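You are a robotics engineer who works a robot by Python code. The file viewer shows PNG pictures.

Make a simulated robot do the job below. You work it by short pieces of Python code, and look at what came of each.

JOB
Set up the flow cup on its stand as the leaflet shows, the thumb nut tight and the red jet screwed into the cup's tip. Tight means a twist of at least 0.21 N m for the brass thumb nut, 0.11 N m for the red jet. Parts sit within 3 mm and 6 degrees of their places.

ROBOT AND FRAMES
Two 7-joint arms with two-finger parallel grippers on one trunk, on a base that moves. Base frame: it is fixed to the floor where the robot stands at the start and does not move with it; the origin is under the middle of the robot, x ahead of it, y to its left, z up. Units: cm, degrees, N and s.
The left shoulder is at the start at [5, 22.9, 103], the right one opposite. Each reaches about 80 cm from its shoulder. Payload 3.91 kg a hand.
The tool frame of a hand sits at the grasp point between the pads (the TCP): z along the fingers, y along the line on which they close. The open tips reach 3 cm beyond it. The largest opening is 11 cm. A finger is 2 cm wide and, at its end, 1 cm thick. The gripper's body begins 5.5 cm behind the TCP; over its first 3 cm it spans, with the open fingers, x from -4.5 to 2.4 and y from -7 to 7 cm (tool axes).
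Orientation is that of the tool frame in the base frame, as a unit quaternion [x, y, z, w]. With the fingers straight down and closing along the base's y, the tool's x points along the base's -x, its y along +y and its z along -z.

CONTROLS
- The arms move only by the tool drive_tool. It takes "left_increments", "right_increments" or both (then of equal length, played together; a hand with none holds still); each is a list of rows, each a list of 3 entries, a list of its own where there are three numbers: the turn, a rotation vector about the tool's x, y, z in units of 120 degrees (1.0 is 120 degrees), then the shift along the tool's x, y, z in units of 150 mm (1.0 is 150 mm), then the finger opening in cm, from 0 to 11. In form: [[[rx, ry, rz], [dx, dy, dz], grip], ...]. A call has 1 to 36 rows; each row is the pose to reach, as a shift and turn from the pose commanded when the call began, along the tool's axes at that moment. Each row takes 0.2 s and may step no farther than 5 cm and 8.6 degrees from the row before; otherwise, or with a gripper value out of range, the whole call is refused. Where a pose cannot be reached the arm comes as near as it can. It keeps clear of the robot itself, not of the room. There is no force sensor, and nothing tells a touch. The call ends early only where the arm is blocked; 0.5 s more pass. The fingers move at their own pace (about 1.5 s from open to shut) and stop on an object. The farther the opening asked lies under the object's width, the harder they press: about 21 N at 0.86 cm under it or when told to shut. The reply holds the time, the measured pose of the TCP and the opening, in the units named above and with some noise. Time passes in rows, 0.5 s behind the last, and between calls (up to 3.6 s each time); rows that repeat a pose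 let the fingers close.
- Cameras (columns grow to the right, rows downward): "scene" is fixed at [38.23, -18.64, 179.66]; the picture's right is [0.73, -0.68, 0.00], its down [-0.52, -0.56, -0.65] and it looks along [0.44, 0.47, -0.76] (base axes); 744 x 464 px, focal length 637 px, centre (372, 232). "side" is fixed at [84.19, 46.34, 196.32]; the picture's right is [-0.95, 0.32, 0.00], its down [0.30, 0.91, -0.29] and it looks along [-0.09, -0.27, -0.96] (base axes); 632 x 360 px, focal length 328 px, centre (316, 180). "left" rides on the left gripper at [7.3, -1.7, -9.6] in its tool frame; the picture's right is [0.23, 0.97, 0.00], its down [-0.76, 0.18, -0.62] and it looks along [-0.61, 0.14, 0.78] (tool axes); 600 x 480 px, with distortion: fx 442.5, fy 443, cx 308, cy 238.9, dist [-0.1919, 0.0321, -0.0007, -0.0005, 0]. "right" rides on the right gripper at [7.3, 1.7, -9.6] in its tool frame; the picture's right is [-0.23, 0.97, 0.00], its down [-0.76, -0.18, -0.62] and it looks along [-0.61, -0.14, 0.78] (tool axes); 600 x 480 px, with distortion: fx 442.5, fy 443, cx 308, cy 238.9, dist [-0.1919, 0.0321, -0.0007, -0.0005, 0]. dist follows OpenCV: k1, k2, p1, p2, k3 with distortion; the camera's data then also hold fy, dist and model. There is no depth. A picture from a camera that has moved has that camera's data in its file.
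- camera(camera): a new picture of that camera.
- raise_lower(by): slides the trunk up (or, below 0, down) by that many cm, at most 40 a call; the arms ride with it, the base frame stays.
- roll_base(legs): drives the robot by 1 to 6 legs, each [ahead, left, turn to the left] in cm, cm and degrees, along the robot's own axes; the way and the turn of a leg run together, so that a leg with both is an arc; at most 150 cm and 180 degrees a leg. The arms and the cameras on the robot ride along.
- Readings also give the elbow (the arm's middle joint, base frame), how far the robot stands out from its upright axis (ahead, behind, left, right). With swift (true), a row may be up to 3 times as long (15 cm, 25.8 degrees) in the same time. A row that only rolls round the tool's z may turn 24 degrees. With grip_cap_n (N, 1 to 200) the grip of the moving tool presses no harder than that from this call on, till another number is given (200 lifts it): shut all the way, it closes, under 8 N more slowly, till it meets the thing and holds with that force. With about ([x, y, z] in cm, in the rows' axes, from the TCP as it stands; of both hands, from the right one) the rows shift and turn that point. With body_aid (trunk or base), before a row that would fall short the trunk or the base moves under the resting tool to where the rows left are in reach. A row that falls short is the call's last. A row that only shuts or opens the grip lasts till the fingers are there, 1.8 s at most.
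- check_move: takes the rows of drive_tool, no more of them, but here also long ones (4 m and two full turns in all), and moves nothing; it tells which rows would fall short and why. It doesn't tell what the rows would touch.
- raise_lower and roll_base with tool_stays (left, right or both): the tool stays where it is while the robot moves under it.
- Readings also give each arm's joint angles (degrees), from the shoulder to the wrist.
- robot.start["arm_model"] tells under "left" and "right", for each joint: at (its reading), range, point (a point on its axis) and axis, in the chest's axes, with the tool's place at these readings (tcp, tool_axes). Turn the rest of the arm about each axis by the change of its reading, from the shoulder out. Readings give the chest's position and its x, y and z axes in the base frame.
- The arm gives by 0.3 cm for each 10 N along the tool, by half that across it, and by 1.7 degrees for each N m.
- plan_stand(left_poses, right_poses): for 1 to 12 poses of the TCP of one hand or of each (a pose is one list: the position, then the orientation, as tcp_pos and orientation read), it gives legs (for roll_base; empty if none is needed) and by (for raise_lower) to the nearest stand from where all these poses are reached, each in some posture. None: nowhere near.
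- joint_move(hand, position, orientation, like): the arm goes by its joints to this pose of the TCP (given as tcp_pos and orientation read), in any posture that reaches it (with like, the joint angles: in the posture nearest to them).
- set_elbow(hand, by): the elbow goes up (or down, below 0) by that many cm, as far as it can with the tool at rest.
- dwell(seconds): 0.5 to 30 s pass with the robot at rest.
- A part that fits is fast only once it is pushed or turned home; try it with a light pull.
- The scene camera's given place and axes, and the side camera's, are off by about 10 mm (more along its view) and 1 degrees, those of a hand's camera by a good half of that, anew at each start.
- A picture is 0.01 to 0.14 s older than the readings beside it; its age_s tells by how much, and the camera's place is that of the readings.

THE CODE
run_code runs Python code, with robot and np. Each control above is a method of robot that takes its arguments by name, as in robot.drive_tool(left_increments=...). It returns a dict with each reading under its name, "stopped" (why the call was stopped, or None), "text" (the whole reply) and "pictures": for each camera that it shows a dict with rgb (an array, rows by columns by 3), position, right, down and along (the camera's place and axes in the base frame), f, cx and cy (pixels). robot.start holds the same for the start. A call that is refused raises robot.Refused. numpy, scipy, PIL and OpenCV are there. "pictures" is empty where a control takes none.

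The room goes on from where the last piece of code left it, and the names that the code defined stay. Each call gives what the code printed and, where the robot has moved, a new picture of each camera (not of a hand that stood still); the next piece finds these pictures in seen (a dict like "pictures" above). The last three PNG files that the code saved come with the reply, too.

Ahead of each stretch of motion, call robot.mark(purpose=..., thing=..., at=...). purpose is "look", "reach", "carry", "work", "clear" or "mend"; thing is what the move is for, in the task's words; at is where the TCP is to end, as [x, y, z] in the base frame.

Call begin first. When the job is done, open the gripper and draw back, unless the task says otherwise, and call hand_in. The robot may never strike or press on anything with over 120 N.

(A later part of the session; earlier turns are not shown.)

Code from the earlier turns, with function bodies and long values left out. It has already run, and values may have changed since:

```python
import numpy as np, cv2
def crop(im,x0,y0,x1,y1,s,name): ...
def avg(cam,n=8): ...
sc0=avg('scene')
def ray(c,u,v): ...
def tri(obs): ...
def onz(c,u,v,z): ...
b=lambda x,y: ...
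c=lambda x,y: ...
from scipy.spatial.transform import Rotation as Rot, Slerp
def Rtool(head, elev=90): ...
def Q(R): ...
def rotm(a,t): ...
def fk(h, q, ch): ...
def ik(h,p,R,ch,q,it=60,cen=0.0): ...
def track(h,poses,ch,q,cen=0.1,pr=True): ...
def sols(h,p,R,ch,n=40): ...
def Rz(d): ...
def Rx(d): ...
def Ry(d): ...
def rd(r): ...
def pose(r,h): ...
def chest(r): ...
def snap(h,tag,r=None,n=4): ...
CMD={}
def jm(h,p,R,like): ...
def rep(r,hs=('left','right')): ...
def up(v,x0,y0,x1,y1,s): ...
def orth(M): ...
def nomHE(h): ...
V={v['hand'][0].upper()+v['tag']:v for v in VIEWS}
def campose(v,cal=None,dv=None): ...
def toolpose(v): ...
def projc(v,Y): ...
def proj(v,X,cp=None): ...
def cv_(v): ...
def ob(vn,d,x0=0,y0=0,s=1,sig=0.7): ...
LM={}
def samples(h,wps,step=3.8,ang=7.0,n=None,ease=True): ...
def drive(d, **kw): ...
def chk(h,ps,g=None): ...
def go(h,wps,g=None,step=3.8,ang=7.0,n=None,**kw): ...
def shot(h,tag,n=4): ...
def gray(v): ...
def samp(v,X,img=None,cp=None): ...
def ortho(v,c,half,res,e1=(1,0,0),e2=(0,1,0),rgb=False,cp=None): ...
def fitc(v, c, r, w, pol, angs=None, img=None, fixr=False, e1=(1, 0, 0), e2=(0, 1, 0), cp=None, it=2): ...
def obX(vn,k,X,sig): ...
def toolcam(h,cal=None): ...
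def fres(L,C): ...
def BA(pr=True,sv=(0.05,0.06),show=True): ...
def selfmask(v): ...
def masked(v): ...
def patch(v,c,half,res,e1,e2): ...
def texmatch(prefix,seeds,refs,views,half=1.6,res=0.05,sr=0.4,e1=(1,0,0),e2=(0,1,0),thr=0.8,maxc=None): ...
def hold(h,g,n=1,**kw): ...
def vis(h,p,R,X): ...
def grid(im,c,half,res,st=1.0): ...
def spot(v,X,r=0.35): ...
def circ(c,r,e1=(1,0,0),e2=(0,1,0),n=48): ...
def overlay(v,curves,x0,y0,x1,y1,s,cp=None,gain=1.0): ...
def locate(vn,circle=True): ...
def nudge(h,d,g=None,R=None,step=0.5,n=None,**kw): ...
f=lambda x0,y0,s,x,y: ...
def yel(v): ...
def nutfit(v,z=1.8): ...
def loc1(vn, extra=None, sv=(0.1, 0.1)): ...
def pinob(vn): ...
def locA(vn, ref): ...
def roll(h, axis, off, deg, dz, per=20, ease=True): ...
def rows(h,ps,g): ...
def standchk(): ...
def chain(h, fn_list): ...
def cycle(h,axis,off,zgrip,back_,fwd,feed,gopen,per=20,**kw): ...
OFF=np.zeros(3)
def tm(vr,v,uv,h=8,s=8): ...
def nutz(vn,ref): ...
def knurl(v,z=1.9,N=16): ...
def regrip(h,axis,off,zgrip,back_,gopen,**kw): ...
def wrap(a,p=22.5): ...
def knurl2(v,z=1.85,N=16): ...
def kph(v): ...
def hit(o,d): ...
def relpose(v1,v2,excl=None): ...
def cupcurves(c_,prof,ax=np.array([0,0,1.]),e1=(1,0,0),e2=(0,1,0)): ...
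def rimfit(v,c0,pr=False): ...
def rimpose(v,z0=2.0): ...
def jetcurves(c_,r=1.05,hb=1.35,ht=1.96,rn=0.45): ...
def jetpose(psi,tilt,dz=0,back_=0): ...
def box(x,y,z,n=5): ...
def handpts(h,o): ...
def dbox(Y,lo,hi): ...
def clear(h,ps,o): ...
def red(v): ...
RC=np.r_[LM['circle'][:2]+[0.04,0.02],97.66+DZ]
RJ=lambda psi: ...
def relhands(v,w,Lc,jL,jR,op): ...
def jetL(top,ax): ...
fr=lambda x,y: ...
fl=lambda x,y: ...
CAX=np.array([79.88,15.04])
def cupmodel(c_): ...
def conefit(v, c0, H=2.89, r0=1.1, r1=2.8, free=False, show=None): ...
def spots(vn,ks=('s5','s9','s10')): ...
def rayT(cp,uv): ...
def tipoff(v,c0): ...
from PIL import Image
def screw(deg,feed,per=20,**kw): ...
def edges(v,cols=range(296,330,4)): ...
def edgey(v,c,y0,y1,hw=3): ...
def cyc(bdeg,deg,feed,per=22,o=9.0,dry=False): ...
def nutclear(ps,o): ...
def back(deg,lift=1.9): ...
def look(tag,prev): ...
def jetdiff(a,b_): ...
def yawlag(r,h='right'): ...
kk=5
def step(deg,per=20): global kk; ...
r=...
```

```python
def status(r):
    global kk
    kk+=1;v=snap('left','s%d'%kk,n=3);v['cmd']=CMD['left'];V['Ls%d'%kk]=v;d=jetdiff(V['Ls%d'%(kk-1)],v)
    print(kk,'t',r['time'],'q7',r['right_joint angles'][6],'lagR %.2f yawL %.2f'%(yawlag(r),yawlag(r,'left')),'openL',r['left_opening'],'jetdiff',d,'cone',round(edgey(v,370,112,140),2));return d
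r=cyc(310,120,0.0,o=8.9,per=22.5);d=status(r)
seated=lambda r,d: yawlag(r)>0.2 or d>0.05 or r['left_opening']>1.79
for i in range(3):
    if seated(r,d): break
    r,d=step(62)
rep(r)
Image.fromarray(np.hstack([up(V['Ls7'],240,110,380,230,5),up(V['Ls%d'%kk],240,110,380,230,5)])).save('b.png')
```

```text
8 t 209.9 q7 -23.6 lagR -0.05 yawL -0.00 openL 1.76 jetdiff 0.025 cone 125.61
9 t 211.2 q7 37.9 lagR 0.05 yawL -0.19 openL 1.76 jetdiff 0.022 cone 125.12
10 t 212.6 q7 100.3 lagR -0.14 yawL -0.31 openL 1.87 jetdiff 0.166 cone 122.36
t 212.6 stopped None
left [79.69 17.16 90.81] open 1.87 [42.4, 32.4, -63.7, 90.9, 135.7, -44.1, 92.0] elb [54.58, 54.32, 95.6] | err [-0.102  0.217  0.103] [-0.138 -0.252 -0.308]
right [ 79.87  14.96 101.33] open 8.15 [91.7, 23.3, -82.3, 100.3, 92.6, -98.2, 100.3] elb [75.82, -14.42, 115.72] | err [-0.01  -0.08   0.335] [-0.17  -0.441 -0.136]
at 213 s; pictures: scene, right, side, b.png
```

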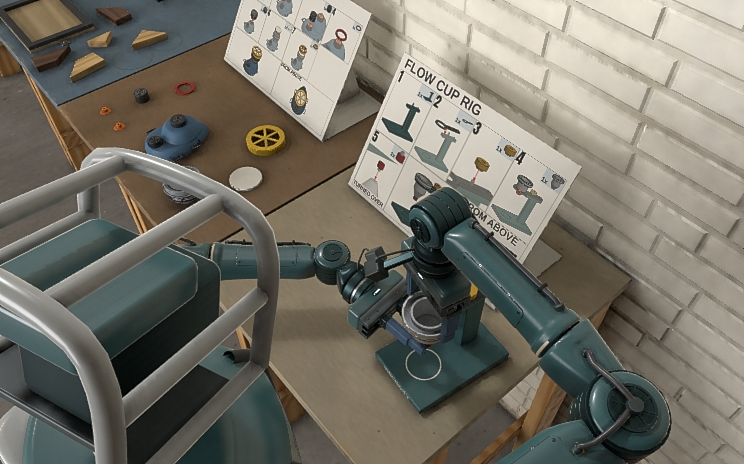

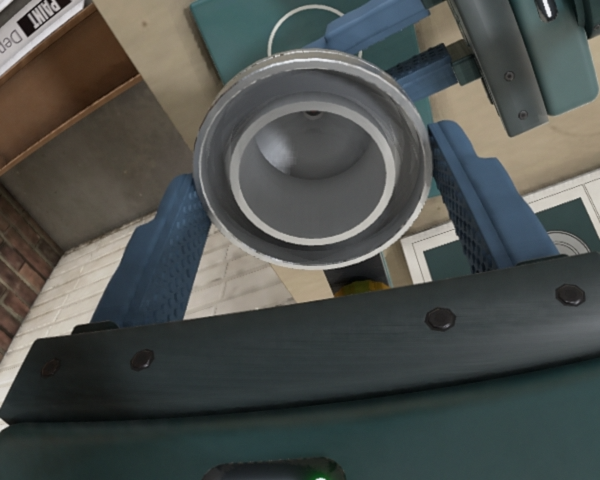

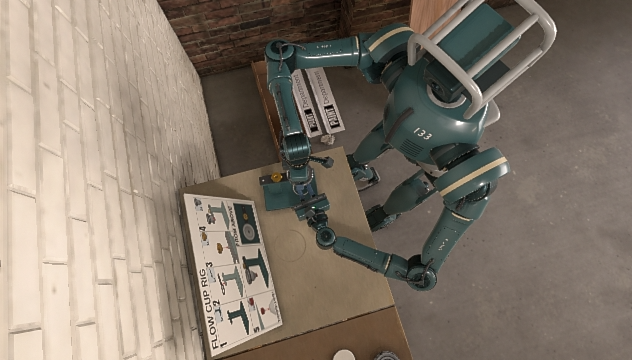

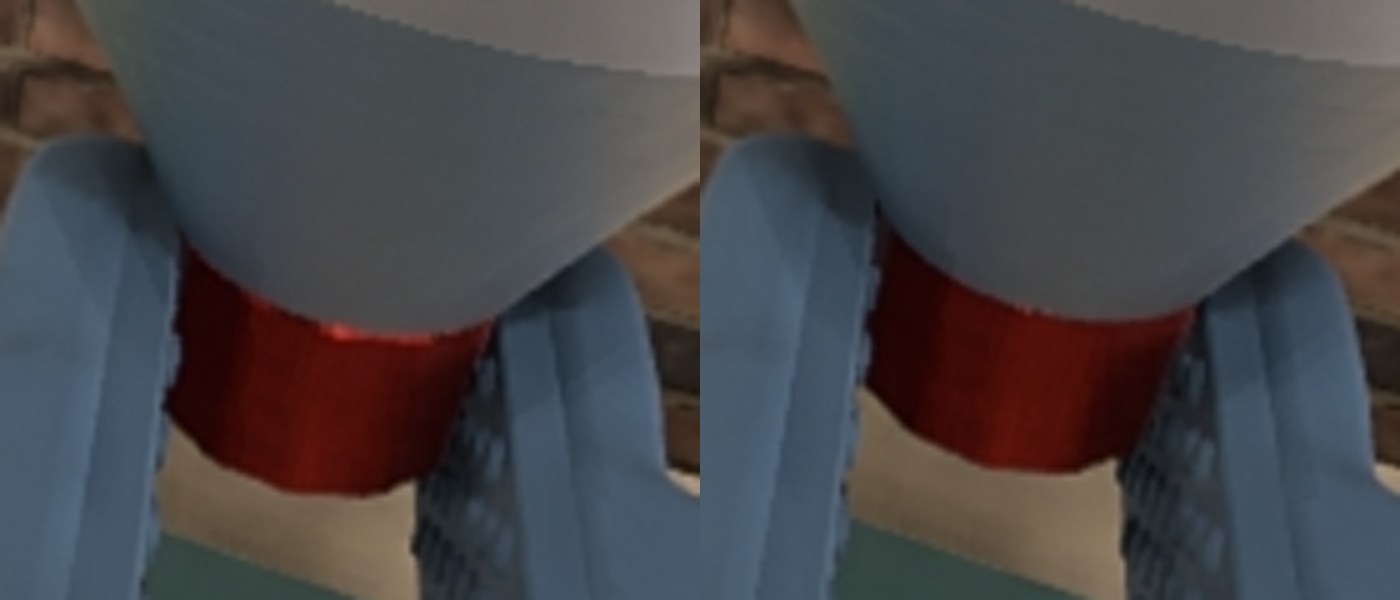

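```python
v=shot('left','t0');tipoff(v,[1.35,0,2.0]);w=shot('right','t0');print('rim',rimpose(w));s=standchk()
Image.fromarray(np.hstack([V['Ls9']['rgb'],v['rgb']])).save('a.png')
Image.fromarray(up(w,170,20,470,290,3)).save('b.png')
Image.fromarray(up(s,360,260,520,410,6)).save('c.png')
```

```text
left t0 cam-derived tcp [79.602 17.056 90.692] -cmd [-0.19   0.114 -0.015] [-0.131 -0.288 -0.271]
tip [1.277 0.049 2.12 ] (92, 0.38) tip-jet in world [-0.031 -0.317 -0.709]
right t0 cam-derived tcp [ 79.972  14.84  101.119] -cmd [ 0.092 -0.2    0.123] [-0.206 -0.394 -0.256]
rim [0.222 0.011 1.979]
stand circle moved [-0.003 -0.001] 0.0028307725965388553
at 213 s; pictures: a.png, b.png, c.png
```

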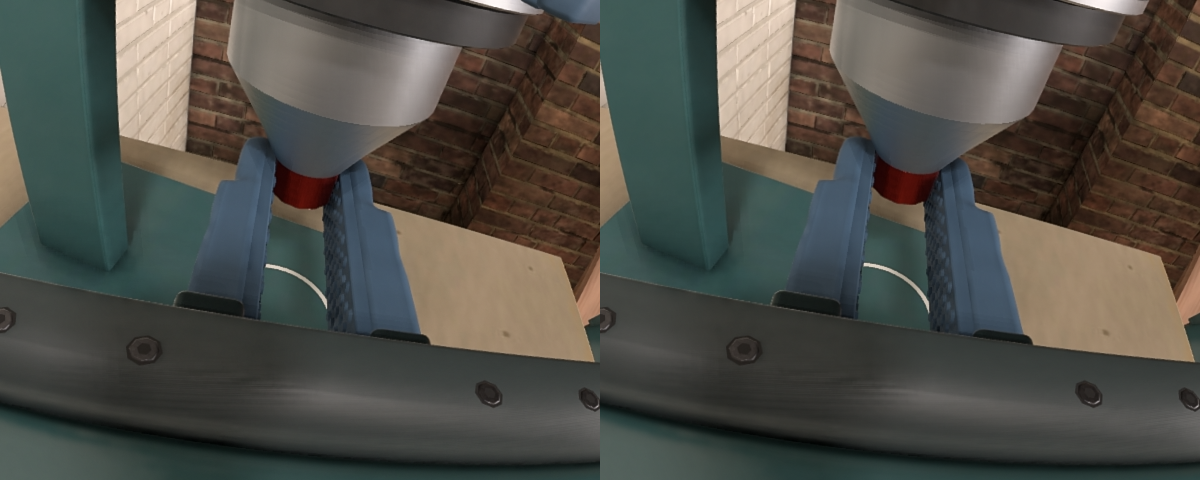

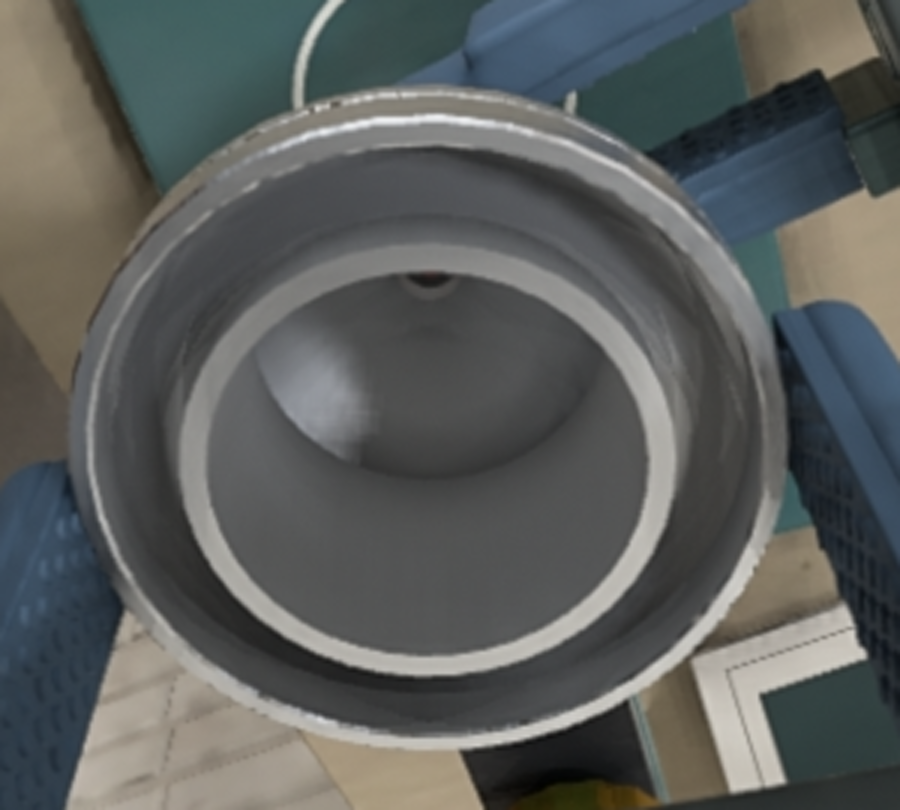

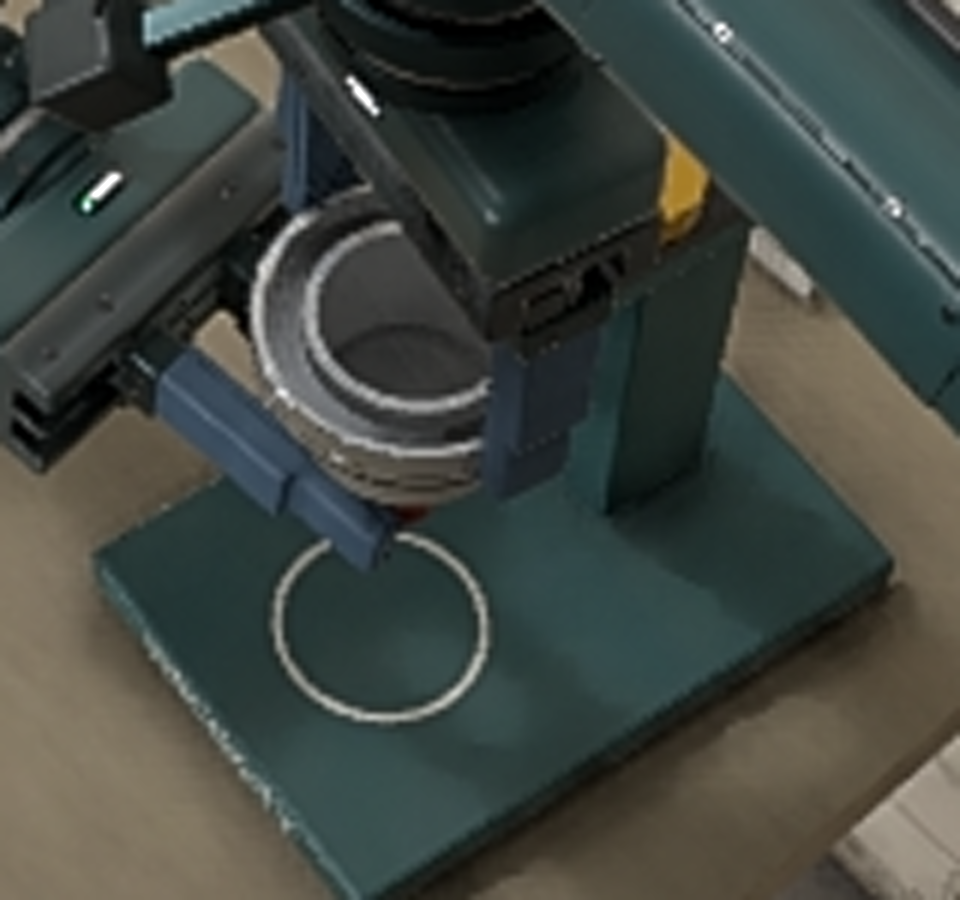

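```python
robot.mark(purpose='work',thing='red jet',at=[79.88,15.04,101.0])
def twist(deg,tag,per=4):
    r=drive({'right':(roll('right',CAX,OFF,deg,0,per=per,ease=False),0.0)})
    v=shot('left',tag);w=shot('right',tag);print(tag,'lagR %.2f yawL %.2f'%(yawlag(r),yawlag(r,'left')),'open',r['left_opening'],r['right_opening']);tipoff(v,[1.3,0,2.1])
    lag2=np.degrees(Rot.from_matrix(toolpose(w)[1]@CMD['right'][1].T).as_rotvec())[2]
    return r,(yawlag(r)+lag2)/2
r,lag=twist(18,'t1');rep(r)
Image.fromarray(np.hstack([up(V['Lt0'],240,110,380,230,5),up(V['Lt1'],240,110,380,230,5)])).save('b.png')
```

```text
left t1 cam-derived tcp [79.607 17.07  90.837] -cmd [-0.184  0.127  0.13 ] [-0.149 -0.14  -0.61 ]
right t1 cam-derived tcp [ 79.896  14.908 101.046] -cmd [ 0.016 -0.132  0.051] [ 0.038 -0.207  0.661]
t1 lagR 0.68 yawL -0.71 open 1.82 8.16
tip [1.309 0.03  2.031] (93, 0.36) tip-jet in world [-0.02  -0.23  -0.669]
t 213.9 stopped None
left [79.66 17.18 90.78] open 1.82 [42.5, 32.3, -63.8, 90.6, 135.8, -44.8, 91.9] elb [54.61, 54.31, 95.34] | err [-0.132  0.237  0.073] [-0.087 -0.172 -0.707]
right [ 79.84  14.96 101.31] open 8.16 [91.5, 23.4, -82.1, 100.2, 92.7, -98.2, 117.3] elb [75.58, -14.45, 115.84] | err [-0.04  -0.08   0.315] [-0.063 -0.22   0.676]
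at 214 s; pictures: scene, right, side, b.png
```

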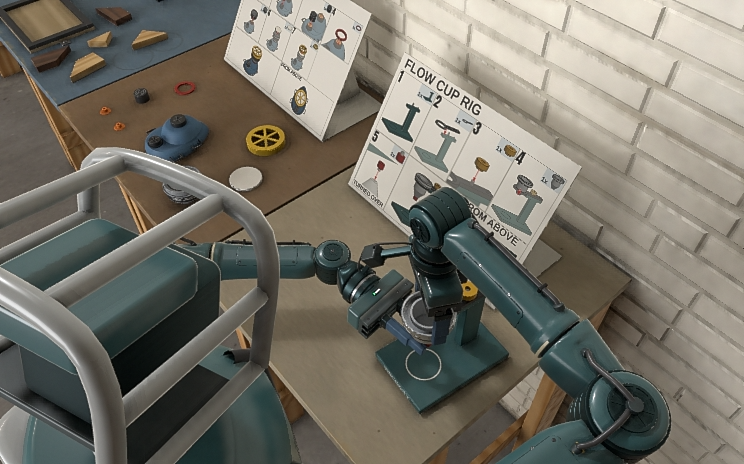

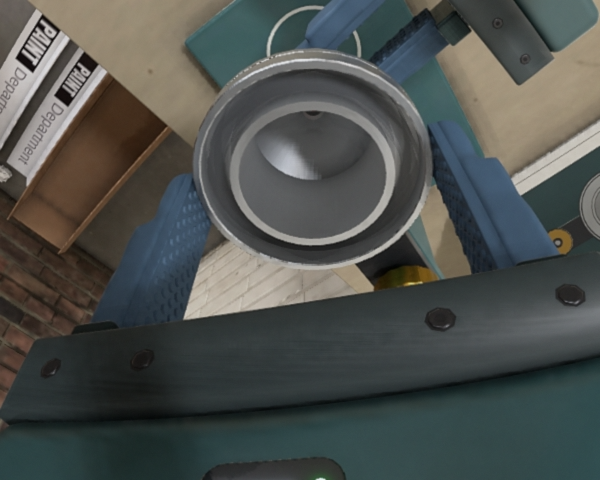

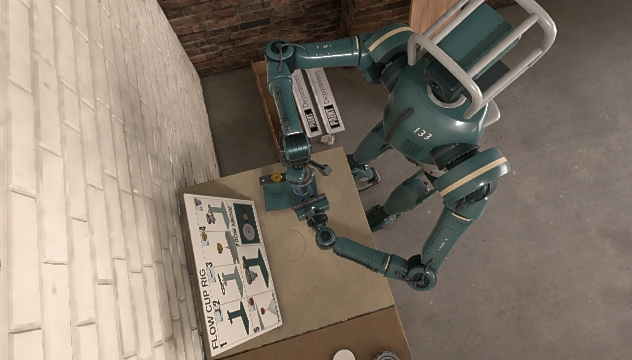

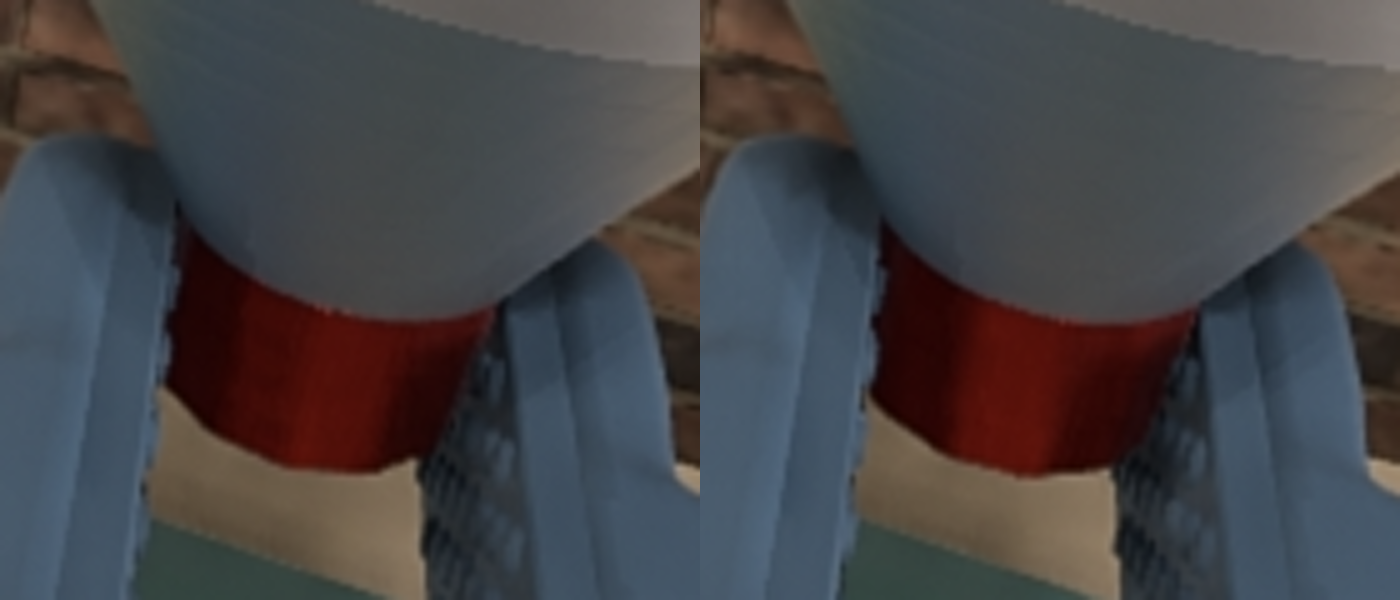

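```python
p,R=CMD['left'];end=p+np.array([-1.0,12.0,1.2])
ps,gs=chain('left',[(lambda:[CMD['left']],4.0),(lambda:samples('left',[(p+[-0.45,5.0,0.2],R),(end,R)],step=2.5),4.0)])
print(clear('left',ps,4.0),chk('left',ps,gs))
robot.mark(purpose='clear',thing='red jet',at=[float(x) for x in end])
r=drive({'left':(ps,gs)});rep(r)
v=shot('left','u0');w=shot('right','u0');print('rim',rimpose(w))
ex=np.full((480,600),255,np.uint8);cv2.circle(ex,(312,160),135,0,-1);ex[:150,300:]=0
print(relpose(V['Rt1'],w,ex))
Image.fromarray(v['rgb']).save('a.png')
```

```text
{'leaflet': 13.0, 'head': 4.0, 'nut': 5.9, 'column': 1.8, 'plate': 3.7, 'table': 4.7, 'cup': 1.9} every row is in reach
t 216.2 stopped None
left [78.96 28.91 91.9 ] open 4.02 [38.6, 45.5, -54.6, 90.5, 142.7, -58.4, 87.5] elb [50.1, 59.63, 97.66] | err [ 0.168 -0.033 -0.007] [ 0.09  -0.242 -0.308]
right [ 79.82  15.01 101.15] open 8.15 [91.5, 23.1, -82.2, 100.0, 92.7, -98.3, 118.1] elb [76.09, -14.38, 115.97] | err [-0.06  -0.03   0.155] [-0.284 -0.157 -0.048]
left u0 cam-derived tcp [78.831 28.766 91.883] -cmd [ 0.04  -0.177 -0.024] [-0.059 -0.177 -0.235]
right u0 cam-derived tcp [ 79.973  14.914 101.082] -cmd [ 0.093 -0.126  0.087] [-0.216 -0.134  0.003]
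rim [0.183 0.004 2.029]
(array([ 0.051,  0.023, -0.057,  0.004,  0.2  , -1.839]), array([0.012, 0.007, 0.013, 0.006, 0.013, 0.01 ]), 177, 0.12)
at 216 s; pictures: scene, left, side, a.png
```

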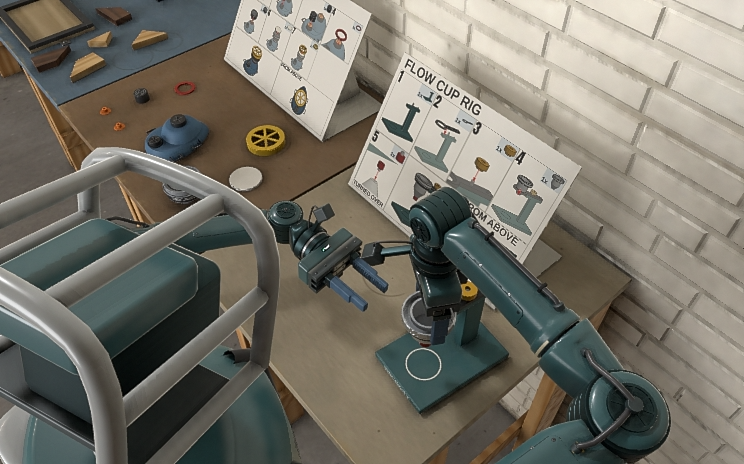

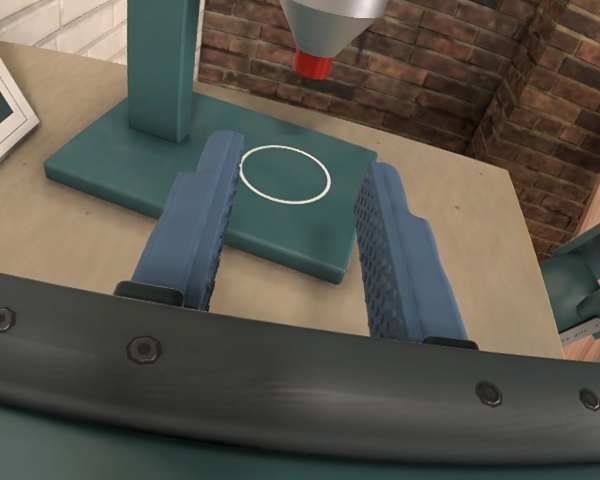

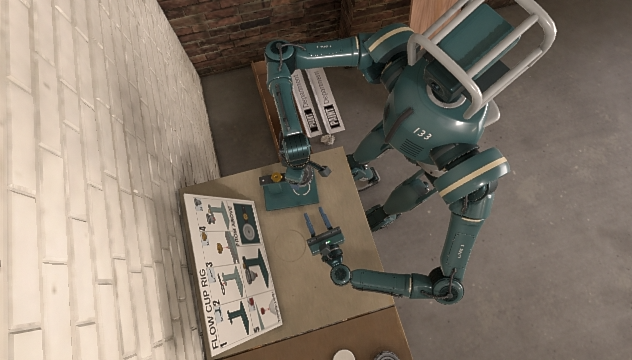

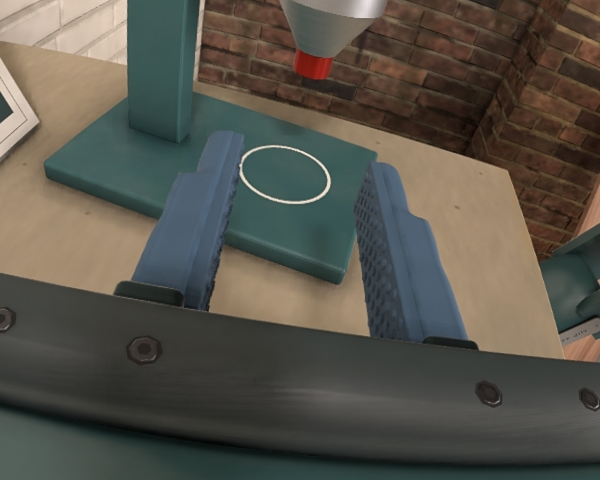

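```python
p,R=CMD['right'];end=p+np.array([-3.0,-3.0,12.0])
ps,gs=chain('right',[(lambda:[CMD['right']],9.4),(lambda:samples('right',[(p+[0,0,6.0],R),(end,R)],step=2.5),9.4)])
print(clear('right',ps,9.4),chk('right',ps,gs))
robot.mark(purpose='clear',thing='flow cup',at=[float(x) for x in end])
r=drive({'right':(ps,gs)});rep(r)
v=shot('left','u1');w=shot('right','u1');s=standchk()
Image.fromarray(np.hstack([up(V['Lu0'],250,0,410,100,4),up(v,250,0,410,100,4)])).save('a.png')
Image.fromarray(up(s,360,250,520,420,6)).save('b.png')
Image.fromarray(w['rgb']).save('c.png')
```

```text
{'leaflet': 19.6, 'head': 2.7, 'nut': 3.9, 'column': 4.2, 'plate': 14.7, 'table': 16.1, 'cup': 0.6} every row is in reach
t 219.0 stopped None
left [78.96 28.9  91.89] open 4.02 [38.9, 45.6, -54.6, 90.9, 142.7, -58.2, 88.0] elb [49.93, 59.66, 97.76] | err [ 0.168 -0.043 -0.017] [ 0.034 -0.19  -0.245]
right [ 76.75  11.97 113.06] open 9.37 [110.9, 27.4, -82.3, 101.5, 112.3, -102.6, 118.8] elb [73.33, -17.08, 124.97] | err [-0.13  -0.07   0.065] [ 0.063  0.22  -0.048]
left u1 cam-derived tcp [78.825 28.744 91.875] -cmd [ 0.034 -0.198 -0.032] [-0.076 -0.179 -0.274]
right u1 cam-derived tcp [ 76.849  11.94  112.997] -cmd [-0.031 -0.1    0.002] [ 0.126  0.235 -0.014]
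stand circle moved [0.003 0.005] 0.0004223420028832692
at 219 s; pictures: scene, right, side, a.png, b.png, c.png
```

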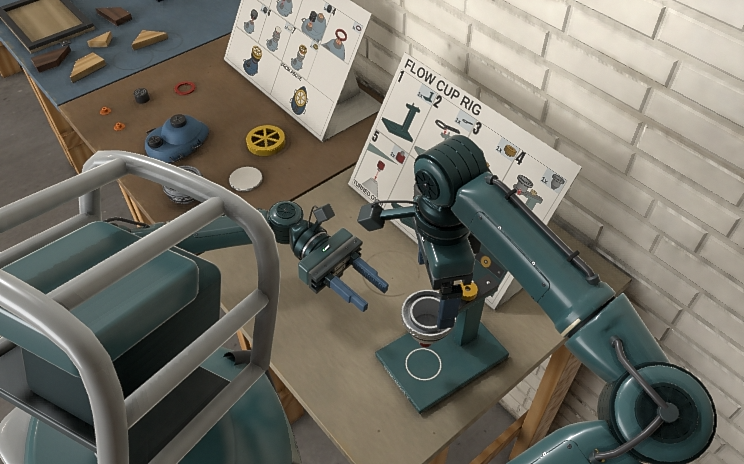

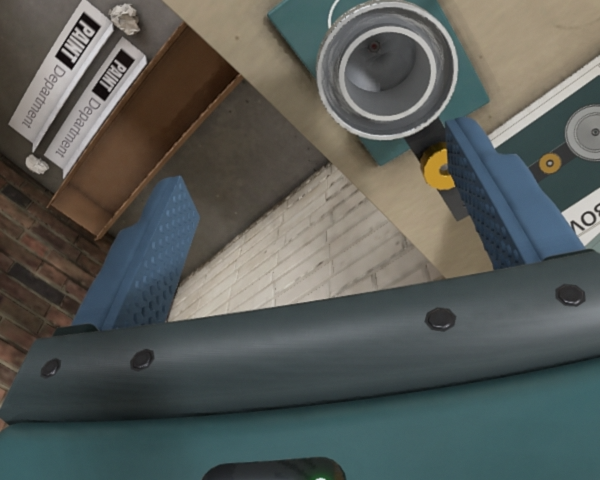

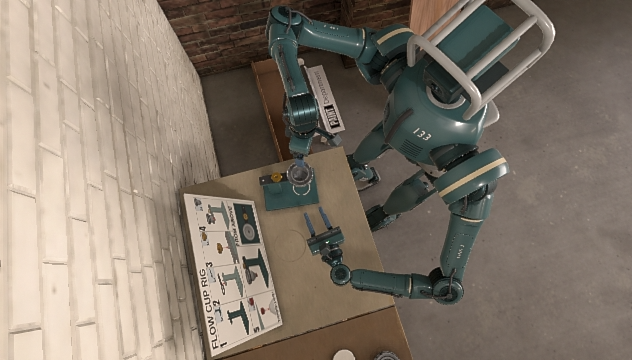

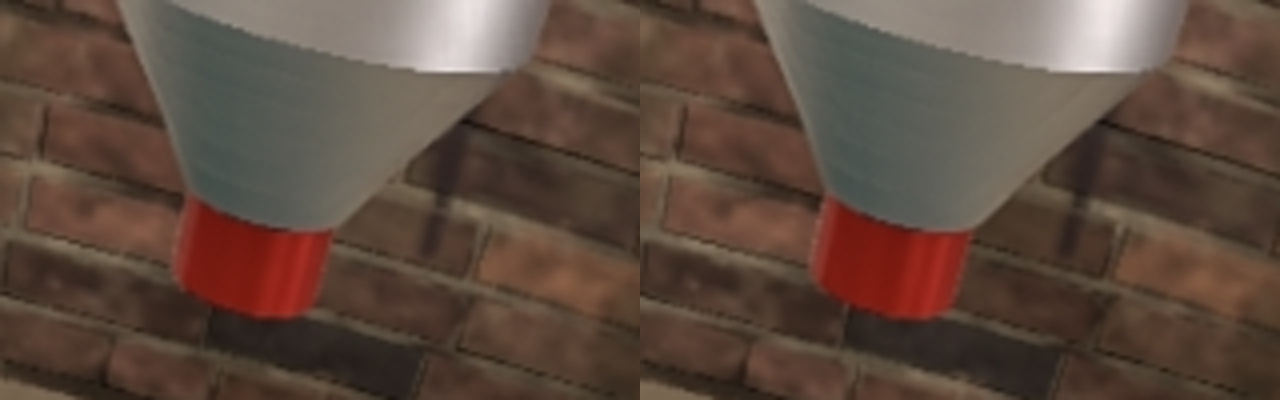

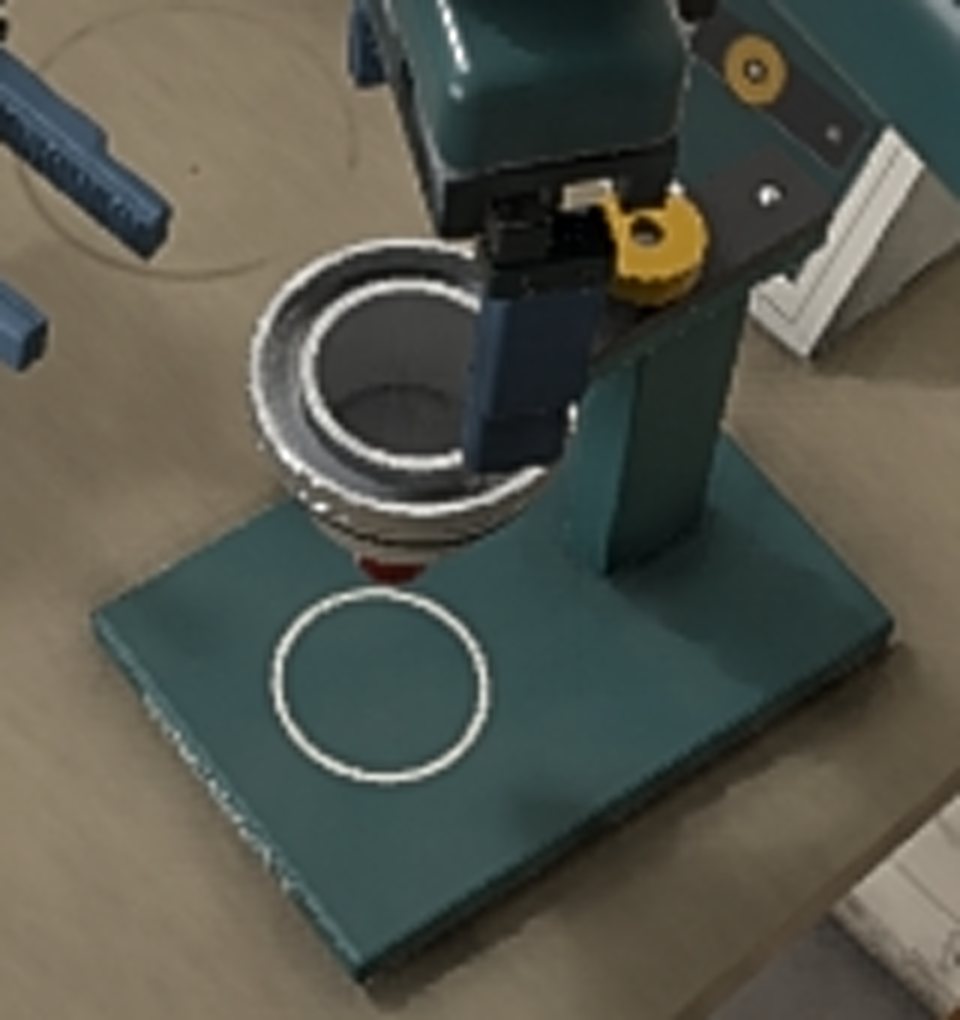

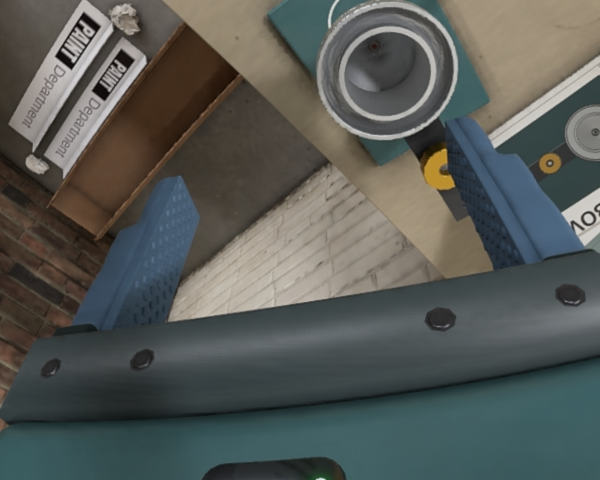

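```python
print('RC',RC,'CAX',CAX,LM)
w=V['Ru1'];v=V['Lu1']
c0=np.array([79.88,15.04,99.0])
for _ in range(2):
    a=fitc(w,c0,2.44,0.3,1,it=3);b_=fitc(w,a[0],2.74,0.15,-1);c0=(a[0]+b_[0])/2
print('rim by right cam',a[:3],b_[:3])
s=avg('scene',6);s.update(hand='scene',tag='end')
Image.fromarray(up(w,290,0,500,230,4)).save('a.png')
Image.fromarray(np.hstack([sc0['rgb'],s['rgb']])).save('b.png')
```

```text
RC [79.88  15.012 97.745] CAX [79.88 15.04] {'cuptip': array([88.011, 53.019, 89.218]), 'hole1': array([79.174, 32.621, 82.764]), 'hole2': array([80.237, 28.356, 82.761]), 'stud': array([87.035, 13.853, 98.845]), 'pin': array([91.394, 13.161, 97.635]), 'nut': array([100.806,   6.742,  83.507]), 'jet': array([108.636,   9.08 ,  83.963]), 'circle': array([79.84 , 14.992, 83.398]), 'leafBR': array([97.463, 14.348, 82.516]), 'leafBL': array([98.864, 56.287, 82.585]), 'dot': array([89.031, 32.177, 81.972]), 's2': array([87.28 , 41.265, 81.975]), 's3': array([85.628, 48.849, 81.974]), 's6': array([93.413, 49.117, 81.975]), 's4': array([90.286, 21.158, 81.974]), 'fing': array([0.968, 0.102, 2.977]), 's5': array([66.811, 11.924, 81.971]), 's8': array([96.192, 18.35 , 81.975]), 'hcA': array([79.301, 26.93 , 82.775]), 'hcB': array([81.776, 27.54 , 82.756]), 'stain': array([89.691, 33.257, 81.971]), '_t26': array([66.452, 16.091, 81.973]), '_t49': array([68.953, 18.603, 81.982]), '_t50': array([68.963, 21.096, 81.97 ]), '_t51': array([68.945, 23.587, 81.98 ]), '_t52': array([68.951, 26.099, 81.984]), '_t74': array([71.455, 26.096, 81.981]), '_t75': array([71.465, 28.558, 81.976]), '_t97': array([73.955, 28.579, 81.973]), '_t118': array([76.466, 26.069, 81.972]), '_t126': array([76.488, 46.081, 81.972]), '_t127': array([76.491, 48.594, 81.976]), '_t128': array([76.489, 51.109, 81.975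]), '_t129': array([76.496, 53.623, 81.973]), '_t130': array([76.496, 56.125, 81.977]), '_t149': array([79.007, 48.61 , 81.971]), '_t150': array([79.   , 51.116, 81.974]), '_t151': array([79.006, 53.629, 81.974]), '_t152': array([79.004, 56.136, 81.975]), '_t161': array([81.484, 23.542, 81.977]), '_t170': array([81.506, 46.103, 81.976]), '_t171': array([81.509, 48.599, 81.975]), '_t186': array([84.   , 31.079, 81.968]), '_t187': array([84.002, 33.581, 81.967]), '_t188': array([84.003, 36.09 , 81.972]), '_t191': array([84.002, 43.584, 81.976]), '_t192': array([84.007, 46.132, 81.977]), '_t205': array([86.501, 23.348, 81.971]), '_t206': array([86.513, 26.068, 81.98 ]), '_t207': array([86.512, 28.562, 81.972]), '_t208': array([86.502, 31.076, 81.977]), '_t210': array([86.509, 36.093, 81.971]), '_t211': array([86.518, 38.608, 81.974]), '_t212': array([86.52 , 41.119, 81.976]), '_t213': array([86.52 , 43.631, 81.98 ]), '_t214': array([86.475, 46.397, 81.971]), '_t227': array([89.036, 23.369, 81.978]), '_t228': array([89.009, 26.049, 81.977]), '_t229': array([89.001, 28.567, 81.977]), '_t232': array([89.048, 36.076, 81.97 ]), '_t233': array([89.044, 38.61 , 81.973]), '_t234': array([89.043, 41.118, 81.978]), '_t249': array([91.552, 23.569, 81.985]), '_t250': array([91.517, 26.053, 81.975]), '_t251': array([91.519, 28.555, 81.973]), '_t252': array([91.521, 31.085, 81.976]), '_t253': array([91.527, 33.578, 81.977]), '_t254': array([91.569, 36.091, 81.97 ]), '_t255': array([91.554, 38.608, 81.977]), '_t256': array([91.551, 41.131, 81.982]), '_t271': array([94.015, 23.562, 81.977]), '_t272': array([94.032, 26.053, 81.972]), '_t273': array([94.032, 28.557, 81.975]), '_t274': array([94.043, 31.055, 81.973]), '_t275': array([94.054, 33.563, 81.979]), '_t276': array([94.081, 36.096, 81.971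]), '_t277': array([94.085, 38.601, 81.971]), '_t286': array([96.651,  5.842, 81.973]), '_t76': array([71.479, 31.017, 81.969]), 'pic1': array([101.02 ,  25.535,  87.993]), 'pic2': array([98.848, 29.583, 83.952]), 'pic3': array([103.345,  29.358,  92.176]), 'h1b': array([79.505, 32.327, 82.895]), '_t77': array([71.494, 33.531, 81.976]), '_t110': array([76.481,  6.063, 81.972]), '_t183': array([83.986, 23.545, 81.971]), '_t278': array([93.976, 41.039, 81.981]), '_l24': array([98.775, 28.256, 84.387]), '_l30': array([99.025, 31.306, 84.179]), '_l31': array([100.484,  31.255,  86.759]), '_l36': array([99.073, 34.264, 84.226]), '_l37': array([100.604,  34.275,  86.755]), '_l42': array([99.259, 37.332, 84.099]), '_l43': array([100.714,  37.297,  86.727]), '_l44': array([102.22 ,  37.272,  89.332]), '_l45': array([103.644,  37.19 ,  91.967]), '_l48': array([99.326, 40.338, 84.115]), '_l49': array([100.659,  40.164,  86.899]), '_l50': array([102.278,  40.269,  89.336]), '_l51': array([103.765,  40.166,  91.924]), '_l54': array([99.421, 43.353, 84.104]), '_l55': array([100.938,  43.379,  86.651]), '_t299': array([96.528, 38.541, 81.973]), '_l25': array([100.102,  28.145,  87.331]), '_l0': array([98.486, 16.232, 84.301]), '_l66': array([99.595, 49.299, 84.102]), '_l67': array([101.069,  49.252,  86.717]), '_l72': array([99.614, 52.302, 84.188]), '_l73': array([101.197,  52.286,  86.627]), '_l78': array([99.789, 55.31 , 84.066]), '_l1': array([100.009,  16.243,  86.8  ]), '_l7': array([100.112,  19.247,  86.797]), '_l8': array([101.57 ,  19.196,  89.413]), '_l13': array([100.184,  22.244,  86.763]), '_l14': array([101.651,  22.166,  89.366]), '_t73': array([71.499, 23.551, 81.97 ]), '_t96': array([74.   , 26.063, 81.973]), '_t98': array([73.997, 31.05 , 81.974]), '_t27': array([66.531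, 18.614, 81.975]), '_t46': array([68.973, 11.118, 81.986]), 'flap': array([115.906,  13.042,  83.045]), 's9': array([63.617,  5.989, 81.972])}
rim by right cam (array([79.754, 14.978, 99.   ]), np.float64(2.481782442160837), np.float64(0.000793199268740441)) (array([79.755, 14.978, 99.   ]), np.float64(2.796612441680537), np.float64(0.005721376776185894))
at 219 s; pictures: a.png, b.png
```

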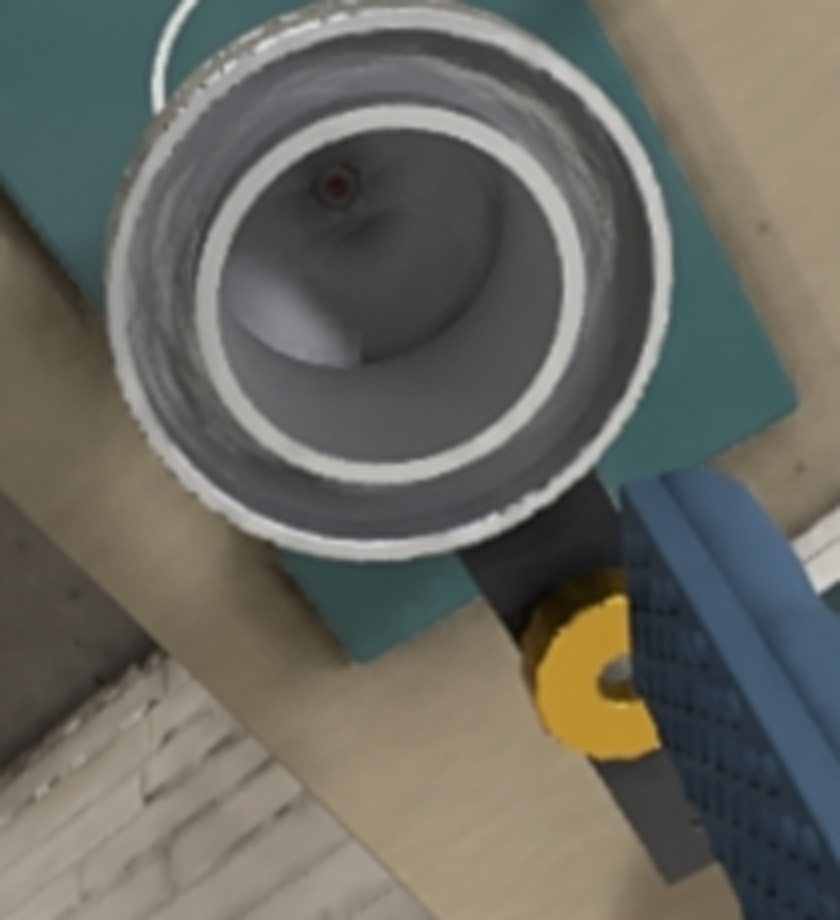

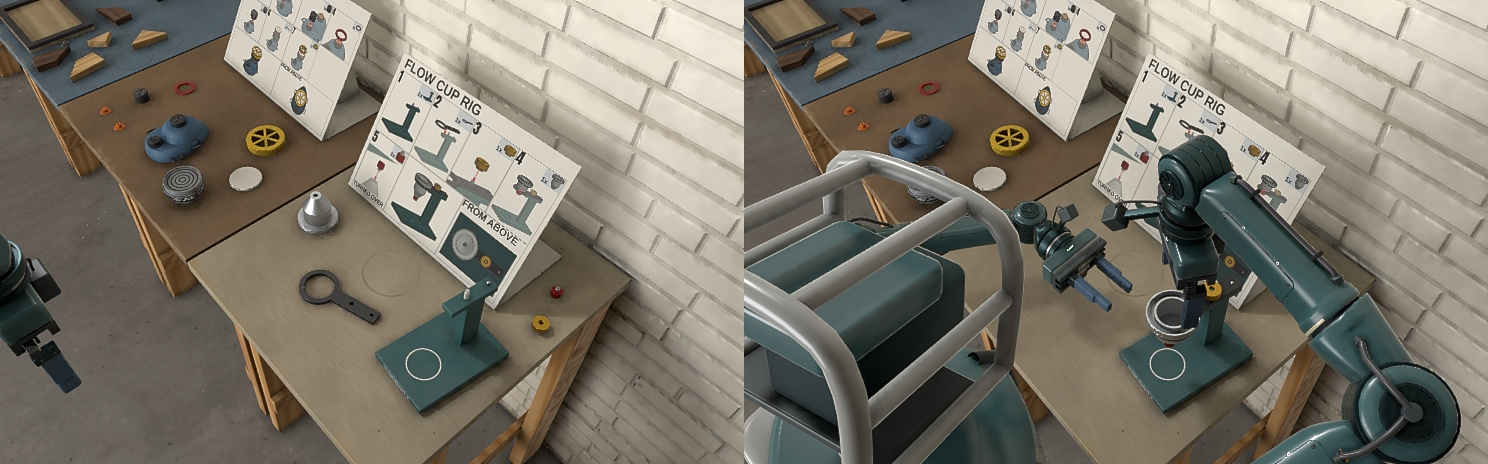

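Request:
hand_in()

```text
Handed in.
```

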